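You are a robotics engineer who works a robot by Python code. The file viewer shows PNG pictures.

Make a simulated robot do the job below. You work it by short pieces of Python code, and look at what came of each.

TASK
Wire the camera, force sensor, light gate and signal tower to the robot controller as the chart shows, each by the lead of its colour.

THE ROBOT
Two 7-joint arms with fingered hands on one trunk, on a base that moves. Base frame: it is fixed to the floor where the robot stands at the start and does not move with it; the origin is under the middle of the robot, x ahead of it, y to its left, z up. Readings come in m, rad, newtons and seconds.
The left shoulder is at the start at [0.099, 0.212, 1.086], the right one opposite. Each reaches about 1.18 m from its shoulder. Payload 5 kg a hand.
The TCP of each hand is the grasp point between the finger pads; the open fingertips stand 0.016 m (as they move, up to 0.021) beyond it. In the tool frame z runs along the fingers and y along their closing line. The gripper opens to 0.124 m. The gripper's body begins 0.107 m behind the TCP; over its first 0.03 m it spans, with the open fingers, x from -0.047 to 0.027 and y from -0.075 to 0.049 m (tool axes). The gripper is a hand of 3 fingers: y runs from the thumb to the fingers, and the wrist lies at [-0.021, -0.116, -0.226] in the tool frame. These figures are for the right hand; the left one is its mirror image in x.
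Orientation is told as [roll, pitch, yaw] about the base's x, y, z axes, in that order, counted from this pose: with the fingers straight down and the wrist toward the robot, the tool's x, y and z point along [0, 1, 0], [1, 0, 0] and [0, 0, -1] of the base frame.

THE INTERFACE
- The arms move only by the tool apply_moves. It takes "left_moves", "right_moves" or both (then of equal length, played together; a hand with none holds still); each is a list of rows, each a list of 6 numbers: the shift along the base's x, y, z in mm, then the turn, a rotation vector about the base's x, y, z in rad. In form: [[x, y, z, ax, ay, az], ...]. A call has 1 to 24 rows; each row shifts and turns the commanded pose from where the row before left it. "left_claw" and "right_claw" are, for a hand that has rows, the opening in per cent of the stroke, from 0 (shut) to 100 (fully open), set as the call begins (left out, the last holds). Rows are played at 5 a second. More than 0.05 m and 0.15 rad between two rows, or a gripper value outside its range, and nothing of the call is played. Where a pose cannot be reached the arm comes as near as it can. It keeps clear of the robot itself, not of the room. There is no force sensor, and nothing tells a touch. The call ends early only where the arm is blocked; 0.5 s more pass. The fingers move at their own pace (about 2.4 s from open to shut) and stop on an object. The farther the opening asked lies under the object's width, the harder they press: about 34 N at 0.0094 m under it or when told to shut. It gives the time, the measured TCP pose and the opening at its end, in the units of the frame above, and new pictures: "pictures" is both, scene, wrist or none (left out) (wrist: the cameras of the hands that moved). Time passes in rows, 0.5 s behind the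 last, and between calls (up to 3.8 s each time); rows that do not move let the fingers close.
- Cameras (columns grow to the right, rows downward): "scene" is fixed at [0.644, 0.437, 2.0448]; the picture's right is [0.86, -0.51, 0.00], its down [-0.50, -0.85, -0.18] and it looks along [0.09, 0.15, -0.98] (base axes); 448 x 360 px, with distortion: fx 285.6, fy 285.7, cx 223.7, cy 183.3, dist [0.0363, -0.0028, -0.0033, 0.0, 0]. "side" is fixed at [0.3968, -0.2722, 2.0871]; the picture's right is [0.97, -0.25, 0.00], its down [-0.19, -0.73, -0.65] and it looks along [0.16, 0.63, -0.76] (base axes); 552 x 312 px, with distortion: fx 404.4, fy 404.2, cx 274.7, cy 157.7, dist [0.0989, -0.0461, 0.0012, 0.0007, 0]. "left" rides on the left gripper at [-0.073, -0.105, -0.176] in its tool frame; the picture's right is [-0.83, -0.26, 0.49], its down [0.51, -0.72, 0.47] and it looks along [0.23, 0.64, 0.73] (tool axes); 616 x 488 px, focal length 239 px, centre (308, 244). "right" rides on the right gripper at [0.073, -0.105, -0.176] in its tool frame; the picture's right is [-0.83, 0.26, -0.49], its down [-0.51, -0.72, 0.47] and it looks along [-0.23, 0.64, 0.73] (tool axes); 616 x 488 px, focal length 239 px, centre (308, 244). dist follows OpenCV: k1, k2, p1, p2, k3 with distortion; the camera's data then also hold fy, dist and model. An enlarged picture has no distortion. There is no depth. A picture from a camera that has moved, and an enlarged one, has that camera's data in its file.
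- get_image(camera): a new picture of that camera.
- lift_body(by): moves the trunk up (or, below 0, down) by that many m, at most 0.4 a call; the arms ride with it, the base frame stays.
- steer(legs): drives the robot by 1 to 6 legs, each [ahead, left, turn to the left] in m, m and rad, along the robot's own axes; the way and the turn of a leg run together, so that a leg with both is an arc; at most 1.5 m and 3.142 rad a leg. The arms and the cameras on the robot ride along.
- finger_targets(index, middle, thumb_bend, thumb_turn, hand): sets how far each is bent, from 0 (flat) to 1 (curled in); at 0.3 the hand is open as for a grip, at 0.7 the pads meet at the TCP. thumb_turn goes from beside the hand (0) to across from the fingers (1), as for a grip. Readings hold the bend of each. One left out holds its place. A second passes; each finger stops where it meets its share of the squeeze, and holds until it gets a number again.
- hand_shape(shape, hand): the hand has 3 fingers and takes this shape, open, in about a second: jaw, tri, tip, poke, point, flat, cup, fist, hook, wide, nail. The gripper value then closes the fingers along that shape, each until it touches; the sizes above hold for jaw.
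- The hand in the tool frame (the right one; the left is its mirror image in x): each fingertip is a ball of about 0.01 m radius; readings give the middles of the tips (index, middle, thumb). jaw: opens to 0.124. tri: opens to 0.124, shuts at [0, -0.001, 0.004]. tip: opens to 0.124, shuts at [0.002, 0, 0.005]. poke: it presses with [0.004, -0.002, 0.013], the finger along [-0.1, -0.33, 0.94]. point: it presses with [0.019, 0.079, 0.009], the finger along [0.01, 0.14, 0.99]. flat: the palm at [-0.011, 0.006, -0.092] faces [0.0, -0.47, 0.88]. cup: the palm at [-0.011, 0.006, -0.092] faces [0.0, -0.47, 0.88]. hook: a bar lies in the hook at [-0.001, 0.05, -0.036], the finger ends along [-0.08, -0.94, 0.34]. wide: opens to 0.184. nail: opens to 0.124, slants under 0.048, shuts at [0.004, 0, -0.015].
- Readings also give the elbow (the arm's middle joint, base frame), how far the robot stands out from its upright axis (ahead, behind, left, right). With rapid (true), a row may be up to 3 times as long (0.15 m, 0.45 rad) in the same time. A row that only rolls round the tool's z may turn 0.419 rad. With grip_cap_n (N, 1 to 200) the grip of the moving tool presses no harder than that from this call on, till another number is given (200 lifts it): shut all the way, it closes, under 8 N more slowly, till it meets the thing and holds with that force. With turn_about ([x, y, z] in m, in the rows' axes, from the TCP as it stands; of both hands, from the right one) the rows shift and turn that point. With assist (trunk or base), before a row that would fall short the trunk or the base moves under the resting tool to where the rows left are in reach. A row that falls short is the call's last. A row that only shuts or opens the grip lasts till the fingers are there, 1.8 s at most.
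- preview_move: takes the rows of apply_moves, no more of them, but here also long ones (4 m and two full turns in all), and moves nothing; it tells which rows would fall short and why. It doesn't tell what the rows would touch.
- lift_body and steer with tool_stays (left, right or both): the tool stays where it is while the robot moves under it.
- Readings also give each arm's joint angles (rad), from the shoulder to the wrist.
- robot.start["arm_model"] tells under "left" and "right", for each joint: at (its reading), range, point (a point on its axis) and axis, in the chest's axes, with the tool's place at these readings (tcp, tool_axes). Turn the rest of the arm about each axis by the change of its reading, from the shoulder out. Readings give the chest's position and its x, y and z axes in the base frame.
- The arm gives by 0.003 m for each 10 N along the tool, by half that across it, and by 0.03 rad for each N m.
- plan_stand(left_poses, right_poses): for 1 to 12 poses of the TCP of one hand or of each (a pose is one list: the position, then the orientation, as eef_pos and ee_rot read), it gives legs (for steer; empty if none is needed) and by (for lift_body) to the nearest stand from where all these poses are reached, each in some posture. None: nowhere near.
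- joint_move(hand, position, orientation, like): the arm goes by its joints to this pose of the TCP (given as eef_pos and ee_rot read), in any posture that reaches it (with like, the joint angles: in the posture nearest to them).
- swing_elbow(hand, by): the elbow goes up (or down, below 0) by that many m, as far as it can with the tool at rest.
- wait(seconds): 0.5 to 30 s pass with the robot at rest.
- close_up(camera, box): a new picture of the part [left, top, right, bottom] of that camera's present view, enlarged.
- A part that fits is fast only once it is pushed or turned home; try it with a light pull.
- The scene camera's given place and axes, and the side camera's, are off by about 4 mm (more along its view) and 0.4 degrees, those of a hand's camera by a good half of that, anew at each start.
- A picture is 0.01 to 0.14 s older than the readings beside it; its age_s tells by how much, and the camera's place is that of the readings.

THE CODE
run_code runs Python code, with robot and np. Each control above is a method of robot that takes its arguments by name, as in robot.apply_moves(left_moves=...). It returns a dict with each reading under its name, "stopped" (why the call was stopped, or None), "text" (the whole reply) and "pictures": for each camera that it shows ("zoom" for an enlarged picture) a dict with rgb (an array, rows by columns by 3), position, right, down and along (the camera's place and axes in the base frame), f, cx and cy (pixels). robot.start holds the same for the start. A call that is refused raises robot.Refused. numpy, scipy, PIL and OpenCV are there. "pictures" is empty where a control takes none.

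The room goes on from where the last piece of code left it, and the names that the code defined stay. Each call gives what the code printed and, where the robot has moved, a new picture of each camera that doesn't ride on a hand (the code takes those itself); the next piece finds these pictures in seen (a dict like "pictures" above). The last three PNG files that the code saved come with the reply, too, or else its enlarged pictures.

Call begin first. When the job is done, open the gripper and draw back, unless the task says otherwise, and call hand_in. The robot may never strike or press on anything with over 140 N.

Request:
begin()

```text
The code runs in /workdir/runs/start0.
clock: 0.0
left_eef_pos: [0.3989, 0.5933, 1.117]
left_ee_rot: [0.001, -0.001, -0.001]
left_gripper_width: 0.1237
left_shape: jaw
left_bend: [0.3, 0.3, 0.3, 0.97]
left_fingertips: [[-0.009, 0.0699, 0.004], [0.0157, 0.0714, 0.0048], [-0.0003, -0.0719, 0.0017]]
left_joint angles: [0.267, 1.225, 1.381, 2.126, 1.593, -1.957, 0.232]
left_elbow: [0.0567, 0.6748, 0.9622]
right_eef_pos: [0.8238, 0.0205, 1.0683]
right_ee_rot: [0.001, 0.0, -0.001]
right_gripper_width: 0.1239
right_shape: jaw
right_bend: [0.3, 0.3, 0.3, 0.97]
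right_fingertips: [[0.0086, 0.0708, 0.004], [-0.016, 0.0723, 0.0048], [-0.0003, -0.0718, 0.0024]]
right_joint angles: [1.922, 0.19, -0.696, 1.649, 0.586, -2.011, 0.791]
right_elbow: [0.5617, -0.277, 0.9811]
trunk travel left (down, up): [-0.275, 0.288]
robot x, y, heading: [0.0015, -0.0006, 0.002]
stands out: [0.92, 0.297, 0.748, 0.365]
chest position: [0.083, -0.0, 1.0992]
chest axes: [[0.8074, 0.0, -0.59], [0.0, 1.0, 0.0], [0.59, 0.0, 0.8074]]
at 0 s; pictures: scene, side
```

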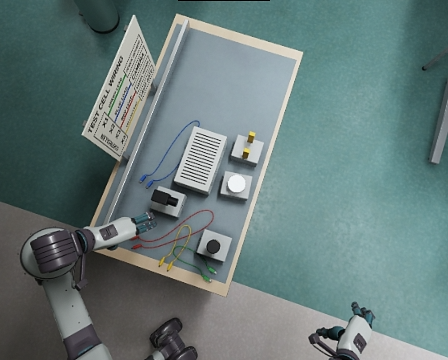

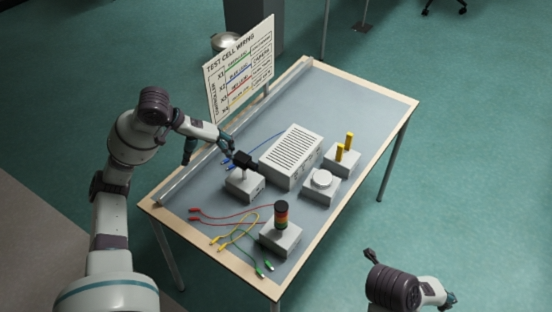

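```python
from PIL import Image
import cv2
def save(p,name):
    Image.fromarray(np.asarray(p['rgb']).astype(np.uint8)).save(name)
print(robot.start.keys())
print(robot.start['arm_model'])
r=robot.close_up(camera='side',box=[190,5,300,135]); save(r['pictures']['zoom'],'a.png')
r=robot.close_up(camera='side',box=[170,110,370,290]); save(r['pictures']['zoom'],'b.png')
r=robot.close_up(camera='scene',box=[110,110,280,290]); save(r['pictures']['zoom'],'c.png')
print(r['text'])
print({k:(v if k!='rgb' else v.shape) for k,v in r['pictures']['zoom'].items()})
```

```text
dict_keys(['stopped', 'text', 'clock', 'left_eef_pos', 'left_ee_rot', 'left_gripper_width', 'left_shape', 'left_bend', 'left_fingertips', 'left_joint angles', 'left_elbow', 'right_eef_pos', 'right_ee_rot', 'right_gripper_width', 'right_shape', 'right_bend', 'right_fingertips', 'right_joint angles', 'right_elbow', 'trunk travel left (down, up)', 'robot x, y, heading', 'stands out', 'chest position', 'chest axes', 'pictures', 'arm_model'])
{'left': {'at': [0.26686, 1.22557, 1.37968, 2.12581, 1.59383, -1.95599, 0.23265], 'range': [[-1.15192, 2.96706], [-0.40143, 2.56563], [-2.56563, 2.56563], [0.03491, 2.51327], [-2.86234, 2.86234], [-2.00713, 2.00713], [-3.00197, 3.00197]], 'point': [[0.02, 0.1279, 0.0], [0.02, 0.2117, 0.0], [0.0328, 0.3468, -0.0468], [0.0605, 0.6738, -0.1223], [0.0482, 0.6787, 0.0229], [0.0186, 0.6145, 0.3147], [0.0713, 0.6145, 0.2988]], 'axis': [[0.0, -1.0, 0.0], [0.9646, 0.0, 0.2638], [-0.0892, -0.941, 0.3264], [0.9942, -0.0643, 0.0866], [0.0984, 0.2136, -0.9719], [-0.0669, -0.9731, -0.2206], [-0.9571, 0.0001, 0.2897]], 'slides': [False, False, False, False, False, False, False], 'tcp': [0.2452, 0.5931, 0.201], 'tool_axes': [[0.0001, 1.0, 0.0], [0.8074, -0.0001, 0.5901], [0.5901, -0.0001, -0.8074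]]}, 'right': {'at': [1.92178, 0.18972, -0.69708, 1.65021, 0.58713, -2.0101, 0.79081], 'range': [[-1.15192, 2.96706], [-0.40143, 2.56563], [-2.56563, 2.56563], [0.03491, 2.51327], [-2.86234, 2.86234], [-2.00713, 2.00713], [-3.00197, 3.00197]], 'point': [[0.02, -0.128, 0.0], [0.02, -0.2117, 0.0], [0.1524, -0.2388, 0.0485], [0.4558, -0.2793, 0.1889], [0.4569, -0.1933, 0.3066], [0.3901, -0.0001, 0.5266], [0.4427, -0.0001, 0.5107]], 'axis': [[0.0, -1.0, 0.0], [0.3438, 0.0, -0.939], [0.9222, -0.1886, 0.3377], [-0.3565, -0.753, 0.5531], [-0.2226, 0.6434, 0.7324], [0.2059, -0.7033, 0.6804], [0.9571, 0.0, -0.2896]], 'slides': [False, False, False, False, False, False, False], 'tcp': [0.6166, 0.0212, 0.4129], 'tool_axes': [[0.0, 1.0, 0.0001], [0.8073, -0.0001, 0.5901], [0.5901, 0.0001, -0.8073]]}}
2.00 times; it has an f, cx and cy of its own
{'position': array([0.644 , 0.437 , 2.0448]), 'right': array([ 0.8593, -0.5115,  0.    ]), 'down': array([-0.5032, -0.8454, -0.1789]), 'along': array([ 0.0915,  0.1537, -0.9839]), 'f': 570.7, 'cx': 280.7, 'cy': 145.6, 'age_s': 0.114, 'rgb': (358, 448, 3)}
at 0 s; pictures: a.png, b.png, c.png
```

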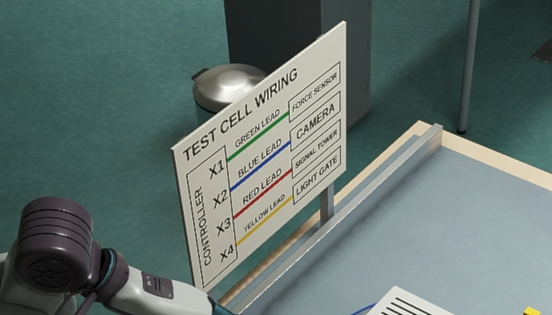

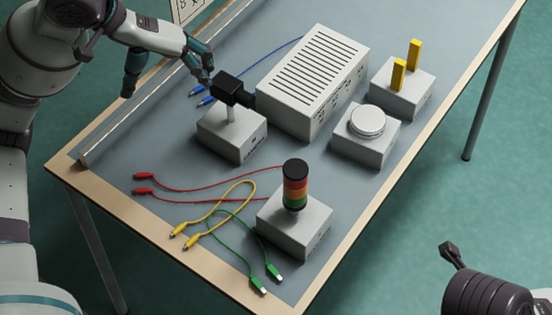

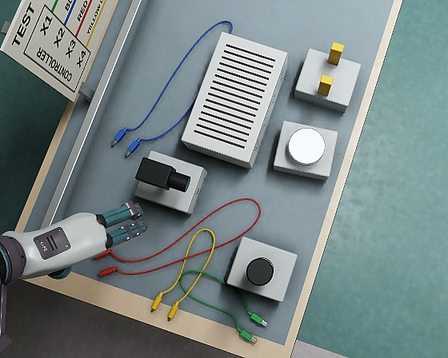

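```python
r=robot.close_up(camera='side',box=[270,140,362,215]); save(r['pictures']['zoom'],'a.png')
r=robot.close_up(camera='side',box=[180,195,290,285]); save(r['pictures']['zoom'],'b.png')
r=robot.close_up(camera='side',box=[200,130,290,205]); save(r['pictures']['zoom'],'c.png')
S0=robot.start['pictures']
for k in S0: print(k,{a:(v if a!='rgb' else v.shape) for a,v in S0[k].items()})
```

```text
scene {'position': array([0.644 , 0.437 , 2.0448]), 'right': array([ 0.8593, -0.5115,  0.    ]), 'down': array([-0.5032, -0.8454, -0.1789]), 'along': array([ 0.0915,  0.1537, -0.9839]), 'f': 285.6, 'cx': 223.7, 'cy': 183.3, 'fy': 285.7, 'dist': array([ 0.0363, -0.0028, -0.0033,  0.    ,  0.    ]), 'model': 'radial', 'age_s': 0.114, 'rgb': (360, 448, 3)}
right {'position': array([0.7198, 0.0941, 1.243 ]), 'right': array([ 0.2611, -0.8304,  0.4921]), 'down': array([-0.7209, -0.5068, -0.4727]), 'along': array([ 0.642 , -0.2314, -0.731 ]), 'f': 238.7, 'cx': 308.0, 'cy': 244.0, 'age_s': 0.016, 'rgb': (488, 616, 3)}
left {'position': array([0.2941, 0.5199, 1.2905]), 'right': array([-0.2609, -0.8303, -0.4925]), 'down': array([-0.7219,  0.5065, -0.4714]), 'along': array([ 0.6409,  0.2325, -0.7316]), 'f': 238.7, 'cx': 308.0, 'cy': 244.0, 'age_s': 0.028, 'rgb': (488, 616, 3)}
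side {'position': array([ 0.3968, -0.2722,  2.0871]), 'right': array([ 0.9682, -0.2503,  0.    ]), 'down': array([-0.1892, -0.7316, -0.6549]), 'along': array([ 0.164 ,  0.6341, -0.7557]), 'f': 404.4, 'cx': 274.7, 'cy': 157.7, 'fy': 404.2, 'dist': array([ 0.0989, -0.0461,  0.0012,  0.0007,  0.    ]), 'model': 'radial', 'age_s': 0.073, 'rgb': (312, 552, 3)}
at 0 s; pictures: a.png, b.png, c.png
```

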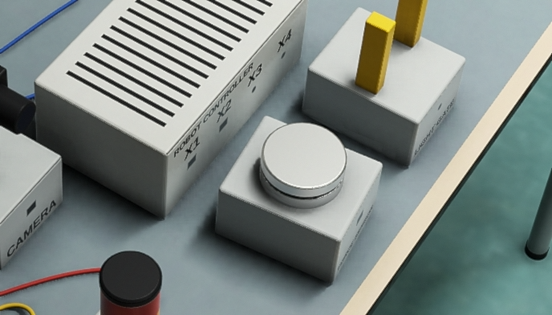

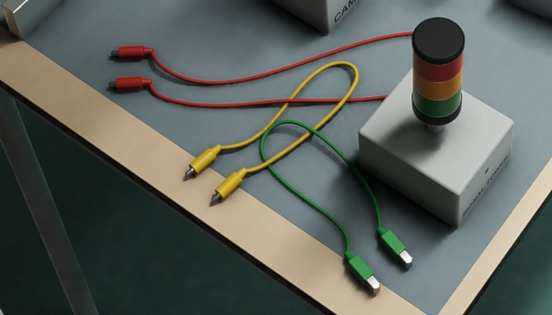

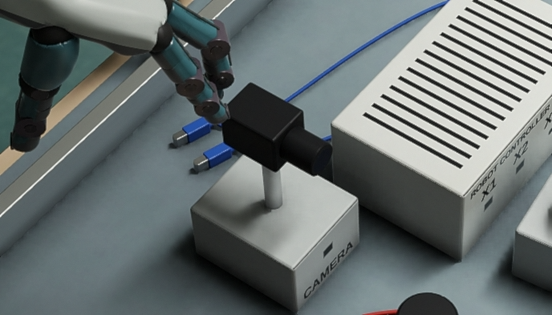

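```python
np.set_printoptions(precision=4,suppress=True,linewidth=150)
def ray(p,u,v):
    f=p['f']; fy=p.get('fy',f)
    if 'dist' in p and p['dist'] is not None:
        K=np.array([[f,0,p['cx']],[0,fy,p['cy']],[0,0,1.]])
        x,y=cv2.undistortPoints(np.array([[[u,v]]],float),K,np.array(p['dist'],float))[0,0]
    else:
        x=(u-p['cx'])/f; y=(v-p['cy'])/fy
    d=np.array(p['along'])+x*np.array(p['right'])+y*np.array(p['down'])
    return np.array(p['position'],float),d/np.linalg.norm(d)
def proj(p,X):
    X=np.atleast_2d(X)-np.array(p['position'])
    c=np.stack([X@p['right'],X@p['down'],X@p['along']],1)
    x=c[:,0]/c[:,2]; y=c[:,1]/c[:,2]
    if 'dist' in p and p['dist'] is not None:
        k1,k2,p1,p2,k3=p['dist']; r2=x*x+y*y; k=1+k1*r2+k2*r2**2+k3*r2**3
        x,y=x*k+2*p1*x*y+p2*(r2+2*x*x), y*k+p1*(r2+2*y*y)+2*p2*x*y
    return np.stack([p['cx']+p['f']*x,p['cy']+p.get('fy',p['f'])*y],1).squeeze()
def tri(*obs):
    A=np.zeros((3,3));b=np.zeros(3);rs=[]
    for p,u,v in obs:
        o,d=ray(p,u,v);M=np.eye(3)-np.outer(d,d);A+=M;b+=M@o;rs.append((o,M))
    X=np.linalg.solve(A,b)
    return X,max(np.linalg.norm(M@(X-o)) for o,M in rs)
def onz(p,u,v,z):
    o,d=ray(p,u,v); return o+d*(z-o[2])/d[2]
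sc,sd=S0['scene'],S0['side']
for n,a,b in [('front-left',(226,296),(277,302)),('front-right',(303,52),(419,101)),('back-right',(177,13),(305,55))]:
    print(n,tri((sc,*a),(sd,*b)))
print(onz(sd,137,204,0.75))
im=cv2.resize(sc['rgb'],None,fx=3,fy=3,interpolation=cv2.INTER_CUBIC);Image.fromarray(im).save('a.png')
im=cv2.resize(sd['rgb'],None,fx=2.5,fy=2.5,interpolation=cv2.INTER_CUBIC);Image.fromarray(im).save('b.png')
save(S0['left'],'c.png')
```

```text
front-left (array([0.5285, 0.2191, 0.7967]), np.float64(0.0027574848688585404))
front-right (array([1.4195, 0.9843, 0.7959]), np.float64(0.007166691822479627))
back-right (array([0.9987, 1.4533, 0.8172]), np.float64(0.009556910669113886))
[0.1013 0.7521 0.75  ]
at 0 s; pictures: a.png, b.png, c.png
```

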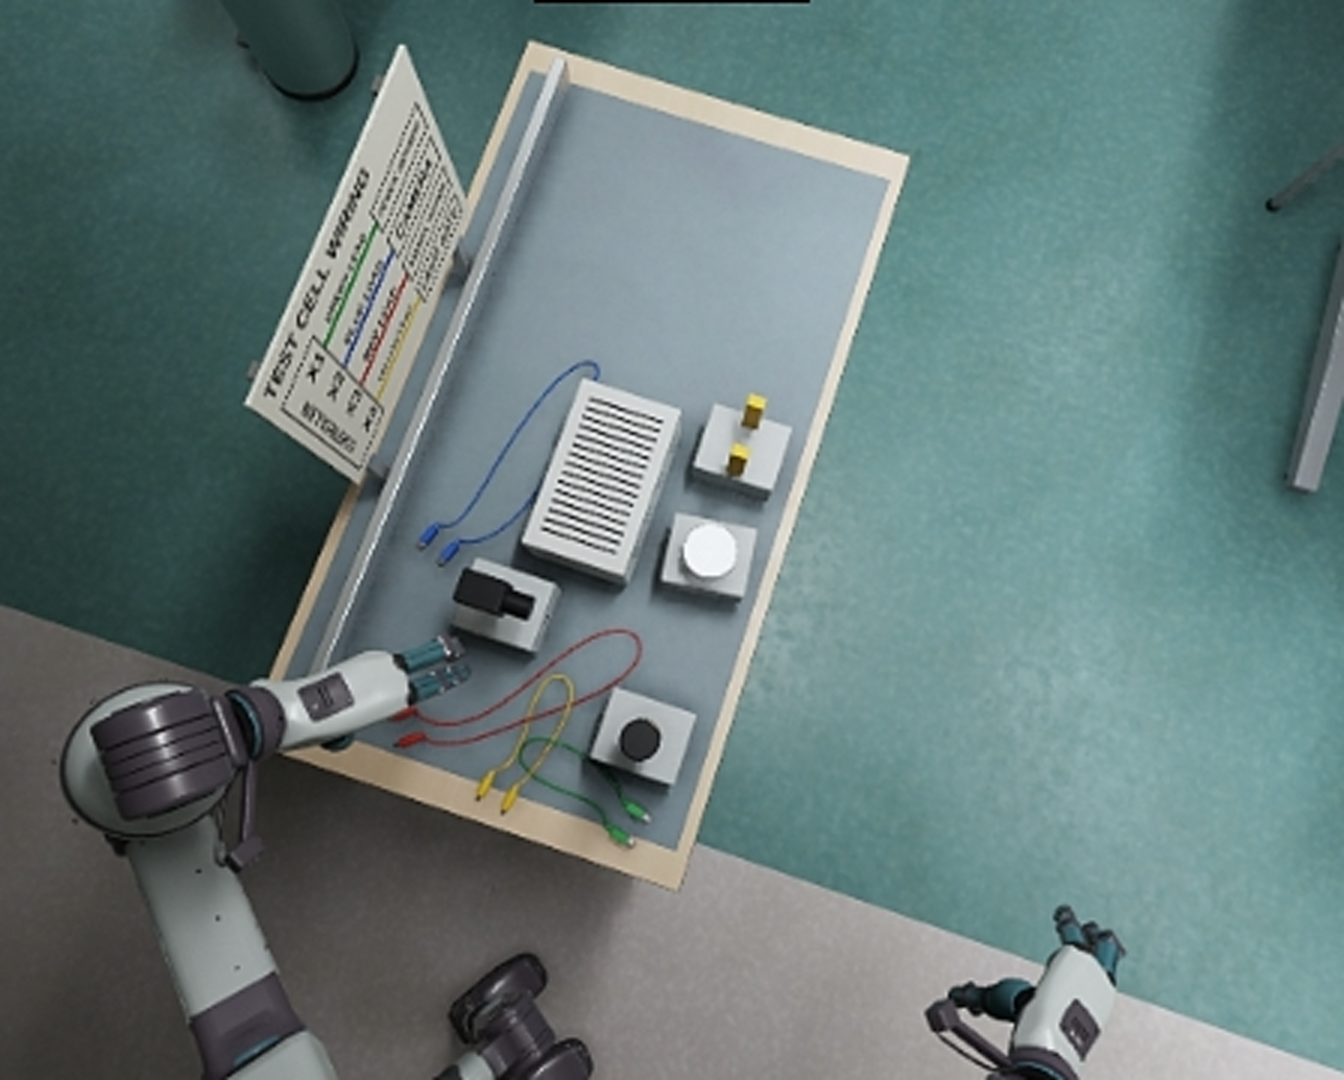

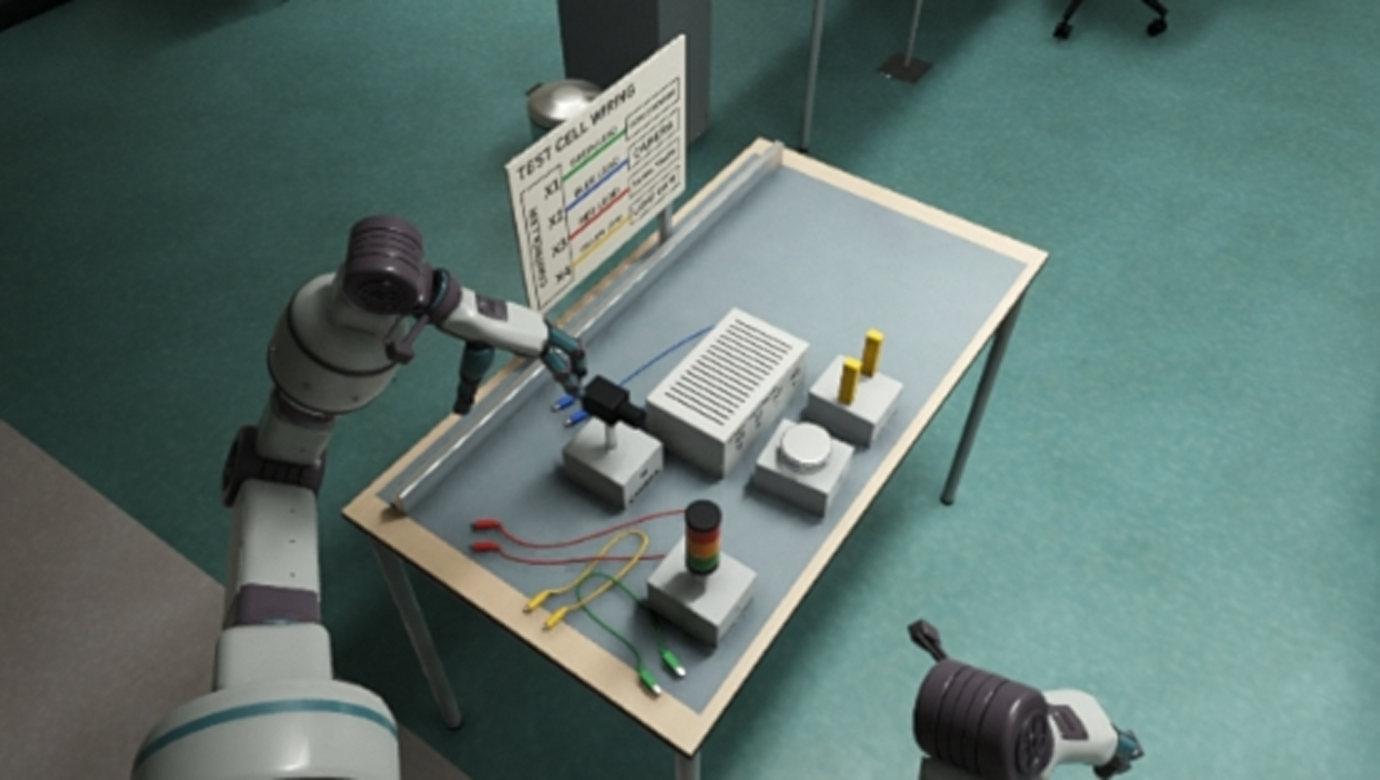

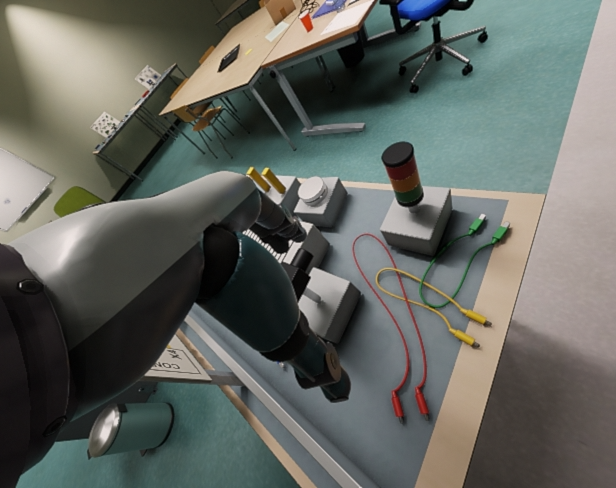

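```python
O=np.array([0.5285,0.2191,0]);th=np.arctan2(0.9843-0.2191,1.4195-0.5285)
U=np.array([np.cos(th),np.sin(th),0]);V=np.array([-np.sin(th),np.cos(th),0]);Z=np.array([0,0,1.])
print(np.degrees(th))
RT=np.stack([U,V,Z],1)
def T(X): return (np.asarray(X)-O)@RT
def B(x): return O+RT@np.asarray(x,float)
def t2(a,b):
    X,e=tri((sc,(a[0]+.5)/3-.5,(a[1]+.5)/3-.5),(sd,(b[0]+.5)/2.5-.5,(b[1]+.5)/2.5-.5)); return T(X),round(e,4)
for n,a,b in [('ctl FL top',(622,574),(723,442)),('ctl FR top',(681,409),(808,343)),('ctl BR top',(583,379),(736,308)),('ctl BL top',(523,541),(647,400)),
 ('force FL',(742,592),(827,489)),('force FR',(757,521),(854,451)),('force BL',(661,576),(754,465)),('force top',(711,549),(806,440)),
 ('gate FL',(771,490),(873,423)),('gate FR',(792,425),(903,383)),('gate BL',(693,464),(808,391)),('post1',(738,452),(851,364)),('post2',(756,402),(873,335)),
 ('cam FL',(535,648),(625,482)),('cam FR',(560,584),(662,443)),('cam BL',(452,622),(563,449)),
 ('tow FL',(671,783),(715,621)),('tow FR',(697,714),(756,574)),('tow BL',(590,752),(647,585)),('tow top',(639,738),(703,515)),
 ('green1',(636,811),(671,662)),('green2',(620,835),(648,681)),('yel1',(486,784),(538,600)),('yel2',(510,797),(557,617)),('red1',(404,713),(487,524)),('red2',(411,738),(485,547)),('blue1',(430,533),(565,402)),('blue2',(449,551),(578,418)),
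 ('chart TL',(247,404),(507,166)),('chart TR',(402,45),(685,35)),('chart BL',(358,484),(532,315))]:
    print(n,*t2(a,b))
print('robot',T([0,0,0]))
```

```text
40.65632465218105
ctl FL top [0.3769 0.2074 0.8999] 0.0034
ctl FR top [0.6219 0.2053 0.9046] 0.0035
ctl BR top [0.6195 0.3458 0.9081] 0.0062
ctl BL top [0.3766 0.3485 0.9031] 0.0039
force FL [0.4095 0.0453 0.872 ] 0.0034
force FR [0.5193 0.0555 0.8391] 0.003
force BL [0.3963 0.1606 0.857 ] 0.0018
force top [0.4462 0.1048 0.9066] 0.0025
gate FL [0.5615 0.0504 0.8689] 0.0038
gate FR [0.6623 0.0505 0.8689] 0.004
gate BL [0.5628 0.1669 0.8671] 0.0037
post1 [0.5723 0.1086 0.9583] 0.0051
post2 [0.6434 0.1082 0.9612] 0.0037
cam FL [0.2451 0.2891 0.8832] 0.0012
cam FR [0.3378 0.2883 0.879 ] 0.0004
cam BL [0.2432 0.4075 0.8777] 0.0029
tow FL [0.1362 0.0583 0.8774] 0.0018
tow FR [0.2318 0.0538 0.8688] 0.0015
tow BL [0.1384 0.1736 0.8538] 0.0029
tow top [0.1844 0.113  1.0197] 0.0026
green1 [0.0804 0.0907 0.8157] 0.0017
green2 [0.0428 0.1013 0.8114] 0.0016
yel1 [0.0491 0.2986 0.8173] 0.0023
yel2 [0.0436 0.2605 0.817 ] 0.003
red1 [0.1027 0.442  0.8192] 0.0014
red2 [0.0735 0.4212 0.8131] 0.002
blue1 [0.3546 0.5017 0.8169] 0.0025
blue2 [0.3394 0.4643 0.817 ] 0.0043
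chart TL [0.3728 0.5665 1.2495] 0.0031
chart TR [0.7819 0.5628 1.2506] 0.0068
chart BL [0.3686 0.5598 0.9737] 0.0016
robot [-0.5437  0.1781  0.    ]
at 0 s; pictures: none, as the robot has not moved
```

```python
import time
save(S0['right'],'a.png')
r=robot.close_up(camera='left',box=[340,190,540,430]); save(r['pictures']['zoom'],'b.png')
r=robot.close_up(camera='scene',box=[195,120,275,205]); save(r['pictures']['zoom'],'c.png')
print(r['text'])
print([m for m in dir(robot) if not m.startswith('_')])
```

```text
4.23 times; it has an f, cx and cy of its own
['Refused', 'start']
at 0 s; pictures: a.png, b.png, c.png
```

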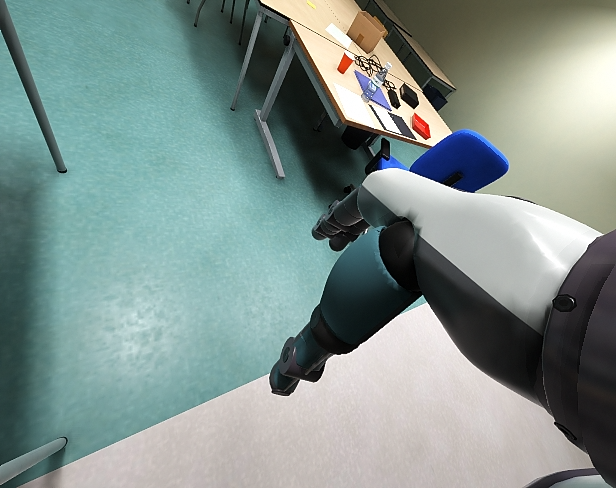

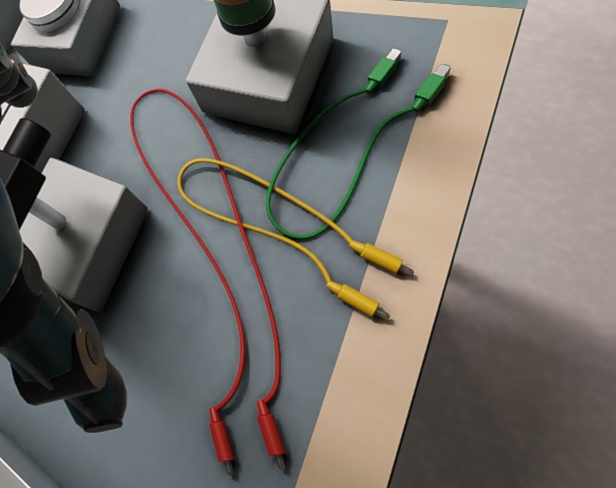

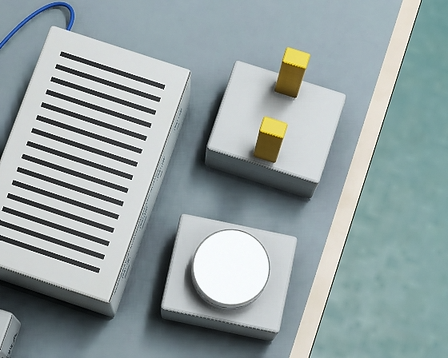

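```python
def show(r,keys=('stopped','clock','left_eef_pos','left_ee_rot','left_gripper_width','left_joint angles','left_elbow','right_eef_pos','right_ee_rot','right_gripper_width','right_joint angles','right_elbow','robot x, y, heading','stands out','chest position','chest axes','trunk travel left (down, up)')):
    for k in keys: print(k,r.get(k))
r=robot.lift_body(by=0.25); show(r)
```

```text
stopped None
clock 3.6
left_eef_pos [0.4017, 0.5943, 1.3642]
left_ee_rot [-0.002, 0.007, 0.0]
left_gripper_width 0.1237
left_joint angles [0.346, 1.229, 0.918, 2.059, 1.459, -1.99, 0.23]
left_elbow [0.0692, 0.6718, 1.2081]
right_eef_pos [0.8253, 0.0224, 1.3144]
right_ee_rot [0.0, 0.003, -0.001]
right_gripper_width 0.1239
right_joint angles [1.532, 0.08, -0.579, 1.457, 0.412, -1.936, 0.607]
right_elbow [0.5002, -0.2295, 1.2262]
robot x, y, heading [0.0016, -0.0006, 0.002]
stands out [0.922, 0.26, 0.75, 0.314]
chest position [0.0168, 0.0007, 1.346]
chest axes [[0.9641, -0.0002, -0.2656], [0.0001, 1.0, -0.0003], [0.2656, 0.0002, 0.9641]]
trunk travel left (down, up) [-0.525, 0.038]
at 4 s; pictures: scene, side
```

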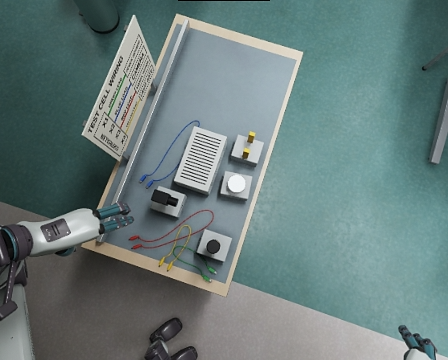

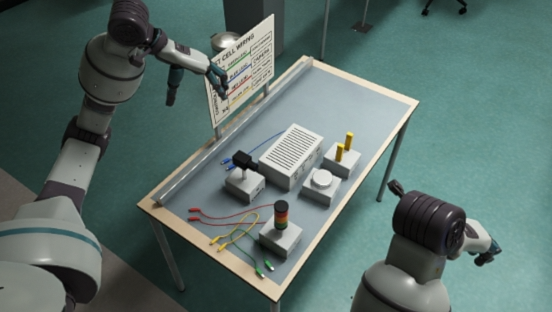

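```python
from scipy.spatial.transform import Rotation as Rot
AM=robot.start['arm_model']
R0=np.array([[0,1,0],[1,0,0],[0,0,-1.]]).T
def Rof(rpy): return Rot.from_euler('xyz',rpy).as_matrix()@R0
def rpyof(R): return Rot.from_matrix(R@R0.T).as_euler('xyz')
def fk_chest(h,q,allj=False):
    m=AM[h];R=np.eye(3);p=np.zeros(3);pts=[];axs=[]
    for i in range(7):
        a=np.array(m['axis'][i]);a=a/np.linalg.norm(a);c=np.array(m['point'][i])
        pts.append(R@c+p);axs.append(R@a)
        Ri=Rot.from_rotvec(a*(q[i]-m['at'][i])).as_matrix()
        p=R@(c-Ri@c)+p;R=R@Ri
    P=R@np.array(m['tcp'])+p;RR=R@np.array(m['tool_axes']).T
    return (P,RR,np.array(pts),np.array(axs)) if allj else (P,RR)
def fk(h,q,r):
    C=np.array(r['chest axes']).T;c=np.array(r['chest position'])
    P,RR=fk_chest(h,q);return C@P+c,C@RR
for h in('left','right'):
    P,RR=fk(h,r[h+'_joint angles'],r);print(P,r[h+'_eef_pos'],rpyof(RR))
def leg_to(r,x,y,hd):
    X,Y,H=r['robot x, y, heading'];d=np.array([x-X,y-Y])
    return [float(d[0]*np.cos(H)+d[1]*np.sin(H)),float(-d[0]*np.sin(H)+d[1]*np.cos(H)),float(hd-H)]
p=B([-0.5,-0.62,0])
r=robot.steer(legs=[leg_to(r,p[0],p[1],0.002)]);print(r['stopped'],r['robot x, y, heading'])
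r=robot.steer(legs=[[0,0,float(th+np.pi/2-r['robot x, y, heading'][2])]]);print(r['stopped'],r['robot x, y, heading'])
show(r)
```

```text
[0.4005 0.5935 1.3641] [0.4017, 0.5943, 1.3642] [-0.0028  0.0078 -0.0019]
[0.8257 0.0219 1.3135] [0.8253, 0.0224, 1.3144] [0.0003 0.0049 0.0007]
None [0.5524, -0.5753, 0.01]
None [0.5523, -0.573, 2.287]
stopped None
clock 15.5
left_eef_pos [-0.1557, -0.6613, 1.366]
left_ee_rot [-0.003, 0.002, 2.283]
left_gripper_width 0.1237
left_joint angles [0.347, 1.229, 0.92, 2.059, 1.457, -1.988, 0.23]
left_elbow [-0.0002, -0.9604, 1.2108]
right_eef_pos [-0.0019, 0.0346, 1.3165]
right_ee_rot [-0.002, -0.001, 2.283]
right_gripper_width 0.1239
right_joint angles [1.536, 0.08, -0.579, 1.457, 0.412, -1.937, 0.607]
right_elbow [0.4004, -0.048, 1.227]
robot x, y, heading [0.5523, -0.573, 2.287]
stands out [0.92, 0.26, 0.75, 0.314]
chest position [0.5429, -0.5639, 1.3471]
chest axes [[-0.6304, 0.7298, -0.2647], [-0.7567, -0.6537, -0.0003], [-0.1732, 0.2001, 0.9643]]
trunk travel left (down, up) [-0.525, 0.039]
at 15 s; pictures: scene, side
```

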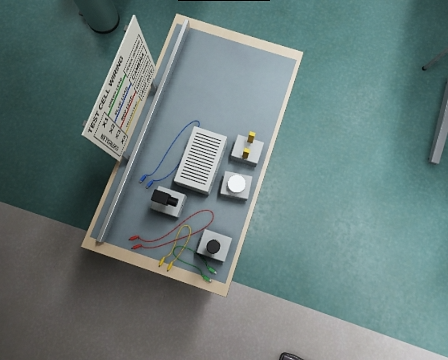

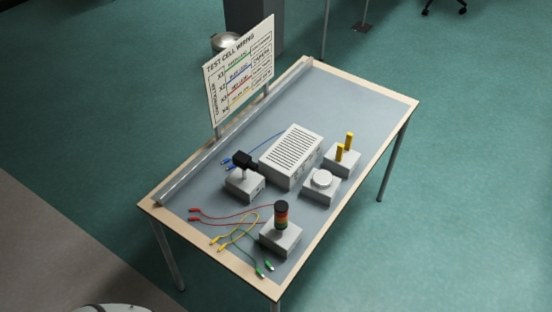

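```python
REF={k:seen[k] for k in seen}
REF['sz1']=robot.close_up(camera='scene',box=[125,110,275,290])['pictures']['zoom']
REF['sz2']=robot.close_up(camera='side',box=[180,110,370,290])['pictures']['zoom']
p=B([0.36,-0.58,0])
r=robot.steer(legs=[leg_to(r,p[0],p[1],th+np.pi/2)]);show(r)
for h,n in(('left','a'),('right','b')):
    q=robot.get_image(camera=h);save(q['pictures'][h],n+'.png')
```

```text
stopped None
clock 23.5
left_eef_pos [0.4925, -0.0547, 1.3657]
left_ee_rot [-0.001, 0.004, 2.255]
left_gripper_width 0.1237
left_joint angles [0.347, 1.229, 0.92, 2.059, 1.457, -1.988, 0.23]
left_elbow [0.6417, -0.3656, 1.2084]
right_eef_pos [0.667, 0.6356, 1.3183]
right_ee_rot [0.001, 0.0, 2.257]
right_gripper_width 0.1239
right_joint angles [1.536, 0.08, -0.579, 1.457, 0.412, -1.937, 0.607]
right_elbow [1.0679, 0.5439, 1.2269]
robot x, y, heading [1.2054, 0.0107, 2.256]
stands out [0.92, 0.26, 0.749, 0.315]
chest position [1.195, 0.0234, 1.3463]
chest axes [[-0.61, 0.747, -0.2646], [-0.7746, -0.6324, 0.0004], [-0.167, 0.2052, 0.9644]]
trunk travel left (down, up) [-0.525, 0.039]
at 23 s; pictures: scene, side, a.png, b.png
```

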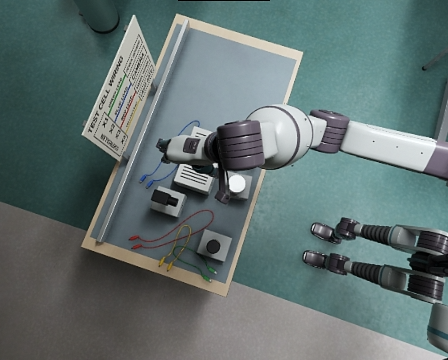

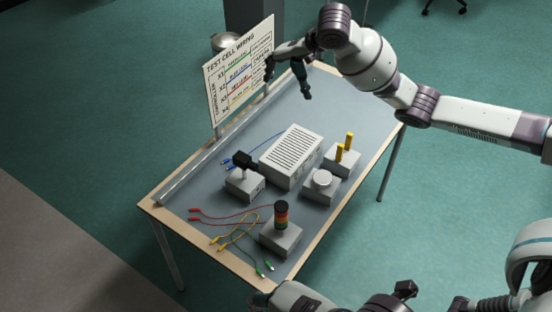

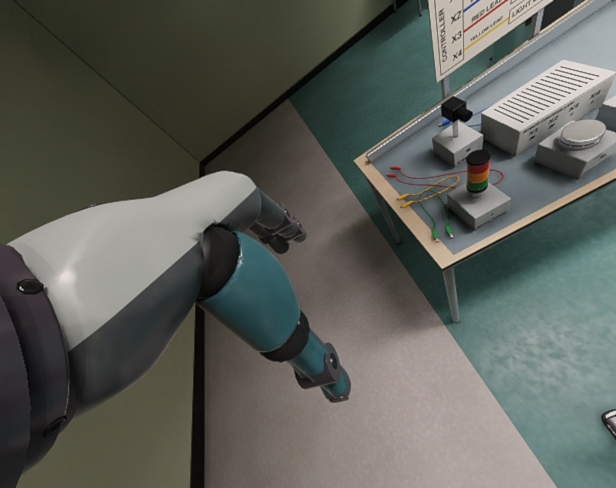

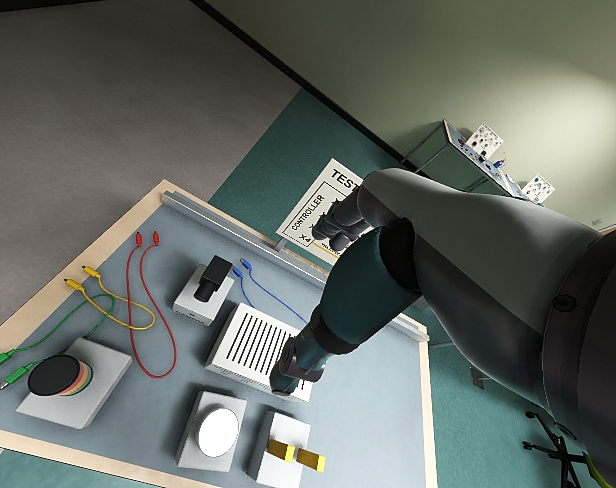

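```python
ST={'r':r}
def upd(r): ST['r']=r; return r
R0T=RT@Rot.from_euler('z',np.pi/2).as_matrix()@R0     # default pose facing the table, base axes
def RTool(yaw=0,tx=0,ty=0):
    # table-frame tool orientation: yaw deg about z from default; then tx about tool x, ty about tool y (deg)
    R=Rot.from_euler('z',90+yaw,degrees=True).as_matrix()@R0
    return R@Rot.from_euler('y',ty,degrees=True).as_matrix()@Rot.from_euler('x',tx,degrees=True).as_matrix()
def pose(h,r=None):
    r=r or ST['r']; return T(r[h+'_eef_pos']),RT.T@Rof(r[h+'_ee_rot'])
def rows_between(p0,Ra,p1,Rb,step=0.03,astep=0.1,nmin=1):
    d=RT@(np.asarray(p1)-p0);w=RT@Rot.from_matrix(Rb@Ra.T).as_rotvec()
    n=max(nmin,int(np.ceil(np.linalg.norm(d)/step)),int(np.ceil(np.linalg.norm(w)/astep)))
    return [[float(x) for x in list(d/n*1000)+list(w/n)]]*n
def pv(h,p,R=None):
    p0,Ra=pose(h);rows=rows_between(p0,Ra,p,Ra if R is None else R,step=0.1,astep=0.3)
    q=robot.preview_move(**{h+'_moves':rows});print(q['text'])
def go(h,p=None,R=None,step=0.03,astep=0.1,claw=None,quiet=False,**kw):
    p0,Ra=pose(h)
    p=p0 if p is None else np.asarray(p,float);R=Ra if R is None else R
    rows=rows_between(p0,Ra,p,R,step,astep)
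    for i in range(0,len(rows),24):
        a={h+'_moves':rows[i:i+24]};a.update(kw)
        if claw is not None:a[h+'_claw']=claw
        r=upd(robot.apply_moves(**a))
        if r['stopped']: print('STOPPED',r['stopped']);break
    p1,Rb=pose(h)
    if not quiet: print(h,'at',p1,'err mm',(p1-p)*1000,'rot deg',np.degrees(Rot.from_matrix(Rb@R.T).as_rotvec()).round(2),'w',r[h+'_gripper_width'],'q',r[h+'_joint angles'])
    return r
def img(c,name=None):
    p=robot.get_image(camera=c)['pictures'][c]
    if name: save(p,name)
    return p
def zoom(c,box,name=None):
    p=robot.close_up(camera=c,box=[int(round(b)) for b in box])['pictures']['zoom']
    if name: save(p,name)
    return p
print(pose('right'),pose('left'))
pv('right',[0.50,0.08,1.12],RTool(90))
pv('left',[0.1,0.0,1.2],RTool(-90))
```

```text
(array([0.3764, 0.2257, 1.3183]), array([[-0.9997,  0.0234, -0.001 ],
       [ 0.0234,  0.9997,  0.    ],
       [ 0.001 , -0.    , -1.    ]])) (array([-0.2057, -0.1843,  1.3657]), array([[-0.9997,  0.0254,  0.0009],
       [ 0.0254,  0.9997, -0.004 ],
       [-0.001 , -0.004 , -1.    ]]))
every row is in reach
right fingertips at the last pose, as now bent (base frame): [[0.807, 0.554, 1.115], [0.79, 0.572, 1.114], [0.91, 0.653, 1.117]]
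every row is in reach
left fingertips at the last pose, as now bent (base frame): [[0.664, 0.324, 1.196], [0.647, 0.343, 1.195], [0.549, 0.238, 1.198]]
at 23 s; pictures: scene, side
```

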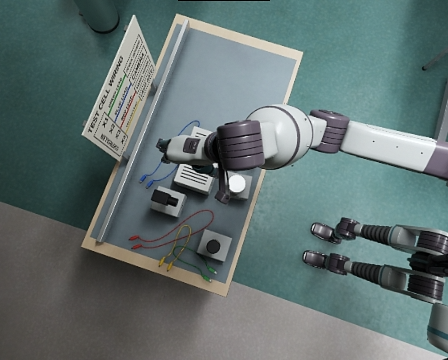

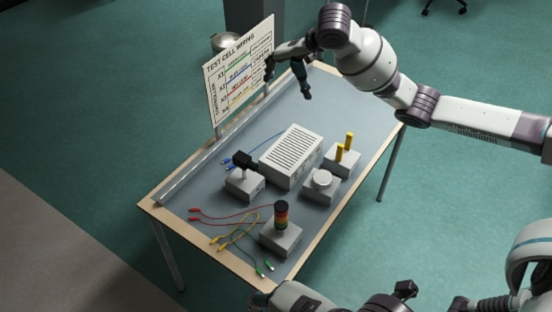

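```python
go('right',[0.50,0.08,1.15],RTool(90))
go('left',[0.05,0.0,1.2],RTool(-90))
show(ST['r'])
pa=img('right','a.png');pb=img('left','b.png')
```

```text
right at [0.4997 0.0784 1.1476] err mm [-0.3337 -1.6256 -2.4   ] rot deg [0.11 0.   0.17] w 0.1239 q [1.239, 0.517, -0.567, 1.672, 1.504, -1.747, -0.698]
left at [ 0.0472 -0.001   1.2032] err mm [-2.8402 -0.9564  3.2   ] rot deg [-0.06  0.11  0.25] w 0.1238 q [-0.396, 2.046, 0.588, 1.796, 2.536, -1.11, -1.283]
stopped None
clock 30.8
left_eef_pos [0.5649, 0.2491, 1.2032]
left_ee_rot [-0.001, 0.002, 0.714]
left_gripper_width 0.1238
left_joint angles [-0.396, 2.046, 0.588, 1.796, 2.536, -1.11, -1.283]
left_elbow [0.5849, -0.2271, 1.5079]
right_eef_pos [0.8546, 0.6051, 1.1491]
right_ee_rot [0.001, 0.0, -2.43]
right_gripper_width 0.1239
right_joint angles [1.246, 0.517, -0.565, 1.674, 1.506, -1.751, -0.693]
right_elbow [1.2835, 0.6001, 1.125]
robot x, y, heading [1.2053, 0.0107, 2.256]
stands out [0.763, 0.26, 0.721, 0.525]
chest position [1.1946, 0.0243, 1.3453]
chest axes [[-0.6092, 0.7462, -0.2684], [-0.7746, -0.6324, -0.0002], [-0.1699, 0.2078, 0.9633]]
trunk travel left (down, up) [-0.525, 0.039]
at 31 s; pictures: scene, side, a.png, b.png
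```

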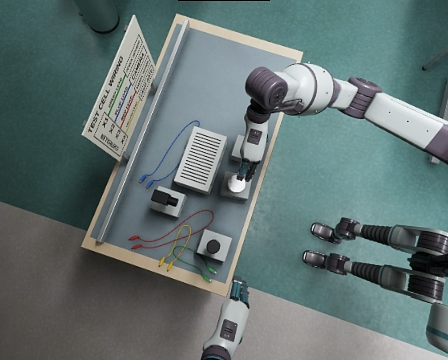

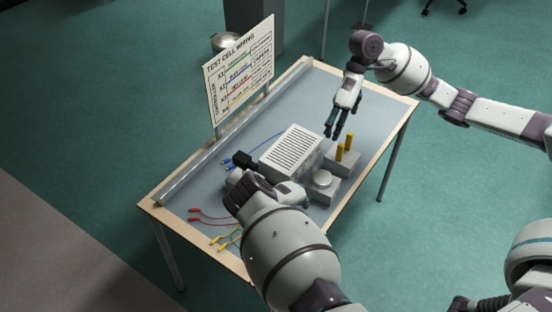

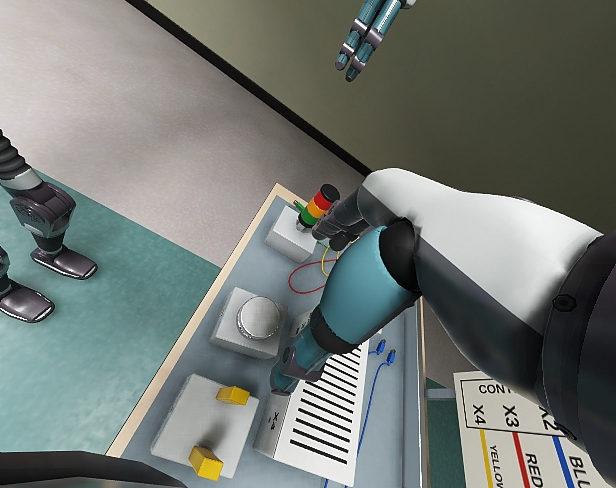

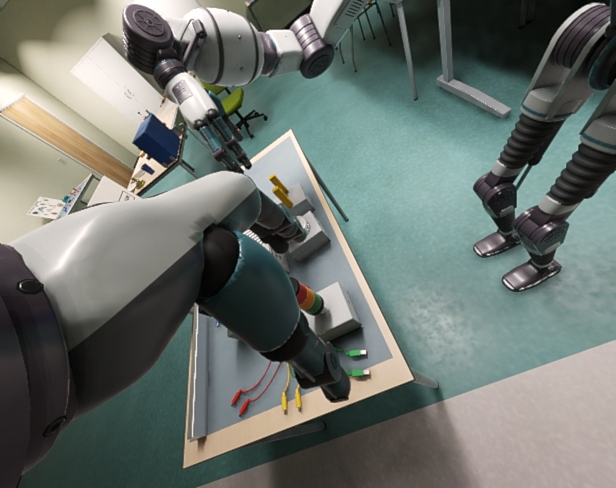

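```python
def rest(h,claw=None,n=1,**kw):
    a={h+'_moves':[[0,0,0,0,0,0]]*n};a.update(kw)
    if claw is not None:a[h+'_claw']=claw
    return upd(robot.apply_moves(**a))
def fing(h):
    r=ST['r'];print(r[h+'_shape'],r[h+'_gripper_width'],r[h+'_bend'],r[h+'_fingertips'])
ims=[]
for s in ('tip','nail','tri'):
    upd(robot.hand_shape(shape=s,hand='right'));fing('right')
    for c in (30,10):
        rest('right',c,3);fing('right')
    a=zoom('right',[200,150,450,400]);b=zoom('left',[140,60,290,200])
    ims.append(np.hstack([a['rgb'],b['rgb']]))
for n,i in zip('abc',ims):Image.fromarray(i).save(n+'.png')
```

```text
tip 0.116 [0.31, 0.92, 0.3, 0.97] [[0.001, 0.0699, 0.0033], [-0.0126, -0.0043, -0.0551], [-0.0003, -0.0718, 0.0024]]
tip 0.0374 [0.57, 0.93, 0.58, 1.0] [[0.0005, 0.0282, 0.0048], [-0.0137, -0.0038, -0.0564], [0.0, -0.0291, 0.004]]
tip 0.0143 [0.65, 0.93, 0.66, 1.0] [[0.0031, 0.0157, 0.0054], [-0.013, -0.0037, -0.0564], [-0.001, -0.0169, 0.0042]]
nail 0.11 [0.31, 0.93, 0.34, 0.98] [[-0.0005, 0.0699, 0.0027], [-0.013, -0.0037, -0.0564], [0.0002, -0.0707, 0.0019]]
nail 0.0373 [0.69, 0.93, 0.5, 1.0] [[0.0036, 0.0287, -0.0147], [-0.0126, -0.0046, -0.0566], [0.0023, -0.0292, -0.0156]]
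nail 0.013 [0.73, 0.93, 0.5, 1.0] [[0.0052, 0.0166, -0.0162], [-0.0126, -0.0046, -0.0566], [0.0028, -0.0172, -0.0175]]
tri 0.1149 [0.32, 0.33, 0.34, 0.98] [[0.0109, 0.0674, 0.0053], [-0.013, 0.0672, 0.0052], [0.0013, -0.0698, 0.0034]]
tri 0.0376 [0.58, 0.58, 0.58, 1.0] [[0.0126, 0.0285, 0.0043], [-0.0116, 0.0278, 0.0055], [0.0004, -0.0303, 0.0046]]
tri 0.0111 [0.66, 0.66, 0.66, 1.0] [[0.0128, 0.015, 0.0053], [-0.0131, 0.0139, 0.0053], [0.0001, -0.017, 0.004]]
at 46 s; pictures: scene, side, a.png, b.png, c.png
```

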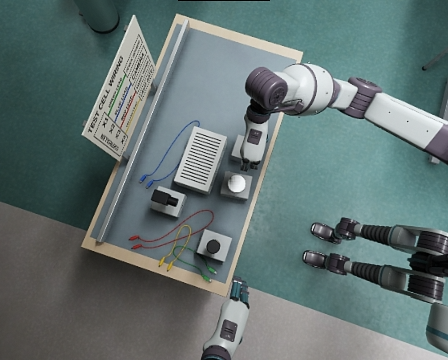

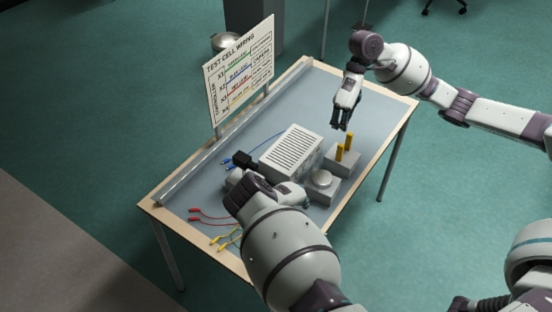

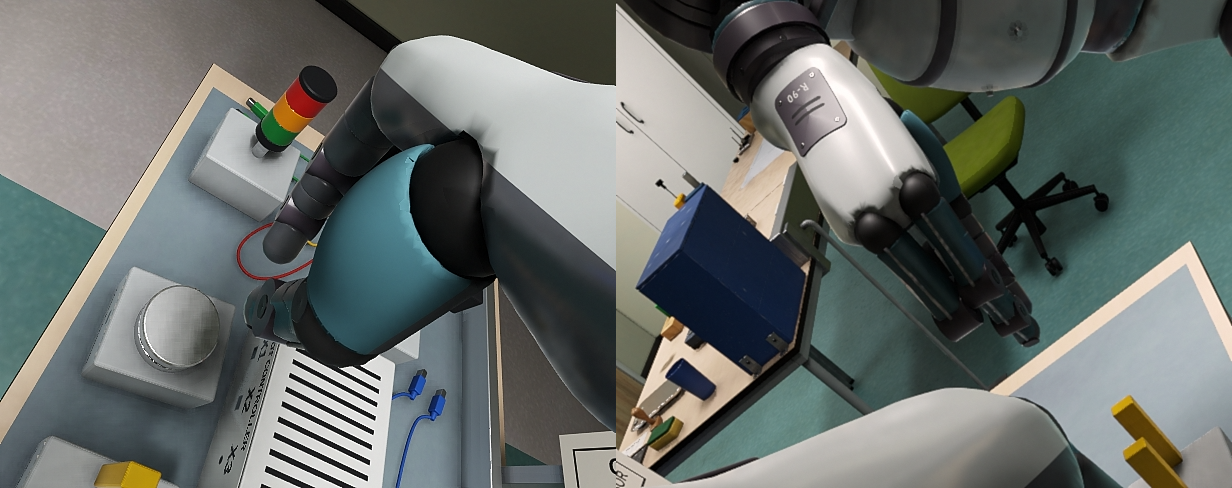

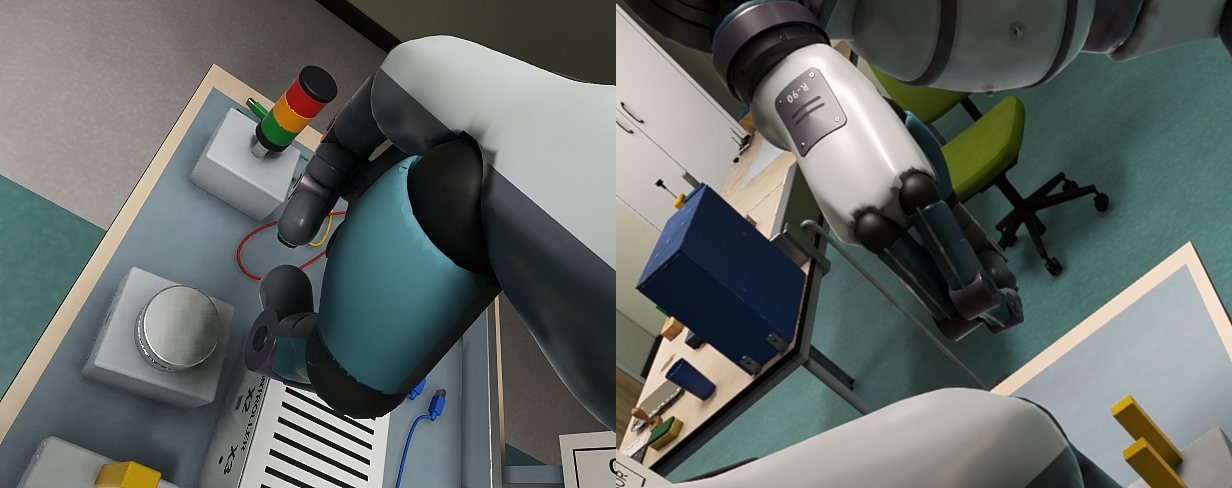

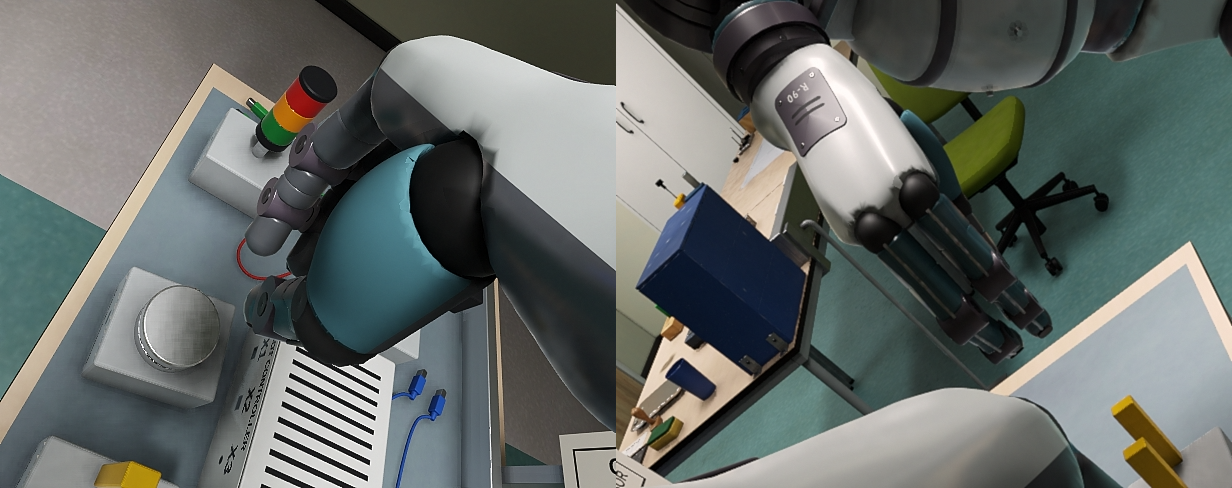

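```python
upd(robot.hand_shape(shape='tip',hand='right'));rest('right',10,2)
upd(robot.hand_shape(shape='tip',hand='left'));rest('left',10,2)
CAM={}
for h in('left','right'):
    q=robot.get_image(camera=h);p=q['pictures'][h]
    print(list(q.keys())[:8])
    Rt=Rof(ST['r'][h+'_ee_rot']);Pt=np.array(ST['r'][h+'_eef_pos'])
    Rc=np.stack([p['right'],p['down'],p['along']],1)
    CAM[h]=(Rt.T@(p['position']-Pt),Rt.T@Rc);print(CAM[h])
def lookpose(h,C,X,px=None,Rn=None):
    c,Rc=CAM[h]
    if px is None: px=(200,280) if h=='right' else (416,280)
    if Rn is None: Rn=RTool(90 if h=='right' else -90)
    d=Rc@np.array([(px[0]-308)/238.7,(px[1]-244)/238.7,1]);d/=np.linalg.norm(d)
    a=Rn@d;b=np.array(X,float)-C;b/=np.linalg.norm(b)
    w=np.cross(a,b);w=w/np.linalg.norm(w)*np.arctan2(np.linalg.norm(w),a@b)
    R=Rot.from_rotvec(w).as_matrix()@Rn
    return np.array(C)-R@c,R
def ortho(p,o,e1,e2,w,h,res,grid=0.01,lab=True):
    # o: table coords of top-left; e1 right, e2 down
    o=np.array(o,float);e1=np.array(e1,float);e2=np.array(e2,float)
    W=int(w/res);H=int(h/res)
    jj,ii=np.meshgrid(np.arange(W),np.arange(H))
    X=o+jj[...,None]*res*e1+ii[...,None]*res*e2
    uv=proj(p,X.reshape(-1,3)@RT.T+O).reshape(H,W,2).astype(np.float32)
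    im=cv2.remap(np.ascontiguousarray(p['rgb']),uv[...,0],uv[...,1],cv2.INTER_CUBIC)
    if grid:
        a=int(np.argmax(abs(e1)));b=int(np.argmax(abs(e2)))
        for g in np.arange(np.ceil(min(o[a],o[a]+e1[a]*w)/grid),np.floor(max(o[a],o[a]+e1[a]*w)/grid)+1):
            x=int(round((g*grid-o[a])/e1[a]/res));cv2.line(im,(x,0),(x,8),(255,0,255),1);cv2.line(im,(x,H-8),(x,H),(255,0,255),1)
            cv2.putText(im,'%d'%round(g*grid*1000),(x-12,20),0,0.35,(255,0,255),1)
        for g in np.arange(np.ceil(min(o[b],o[b]+e2[b]*h)/grid),np.floor(max(o[b],o[b]+e2[b]*h)/grid)+1):
            y=int(round((g*grid-o[b])/e2[b]/res));cv2.line(im,(0,y),(8,y),(255,0,255),1);cv2.line(im,(W-8,y),(W,y),(255,0,255),1)
            cv2.putText(im,'%d'%round(g*grid*1000),(10,y+4),0,0.35,(255,0,255),1)
    return im
def sv(im,n): Image.fromarray(im).save(n)
def zoomat(c,X,half,name=None,p=None):
    p=p or img(c);u,v=proj(p,B(X));H,W=p['rgb'].shape[:2]
    hw=half;hh=half*H/W
    u=np.clip(u,hw,W-hw);v=np.clip(v,hh,H-hh)
    return zoom(c,[u-hw,v-hh,u+hw,v+hh],name)
P,R=lookpose('right',np.array([0.55,0.03,1.16]),[0.5,0.206,0.85]);print(P,R)
pv('right',P,R)
```

```text
['stopped', 'text', 'taken', 'pictures']
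(array([-0.0717, -0.1041, -0.1752]), array([[-0.83  ,  0.5074,  0.2313],
       [-0.2632, -0.7221,  0.6398],
       [ 0.4917,  0.4702,  0.7328]]))
['stopped', 'text', 'taken', 'pictures']
(array([ 0.0727, -0.105 , -0.1759]), array([[-0.831 , -0.5053, -0.2326],
       [ 0.2611, -0.7235,  0.639 ],
       [-0.4911,  0.4703,  0.7333]]))
[0.5021 0.202  1.0359] [[-0.137  -0.96    0.2441]
 [-0.8399  0.2432  0.4852]
 [-0.5252 -0.1386 -0.8396]]
every row is in reach
right fingertips at the last pose, as now bent (base frame): [[0.765, 0.695, 1.029], [0.784, 0.683, 1.092], [0.793, 0.711, 1.037]]
at 53 s; pictures: scene, side
```

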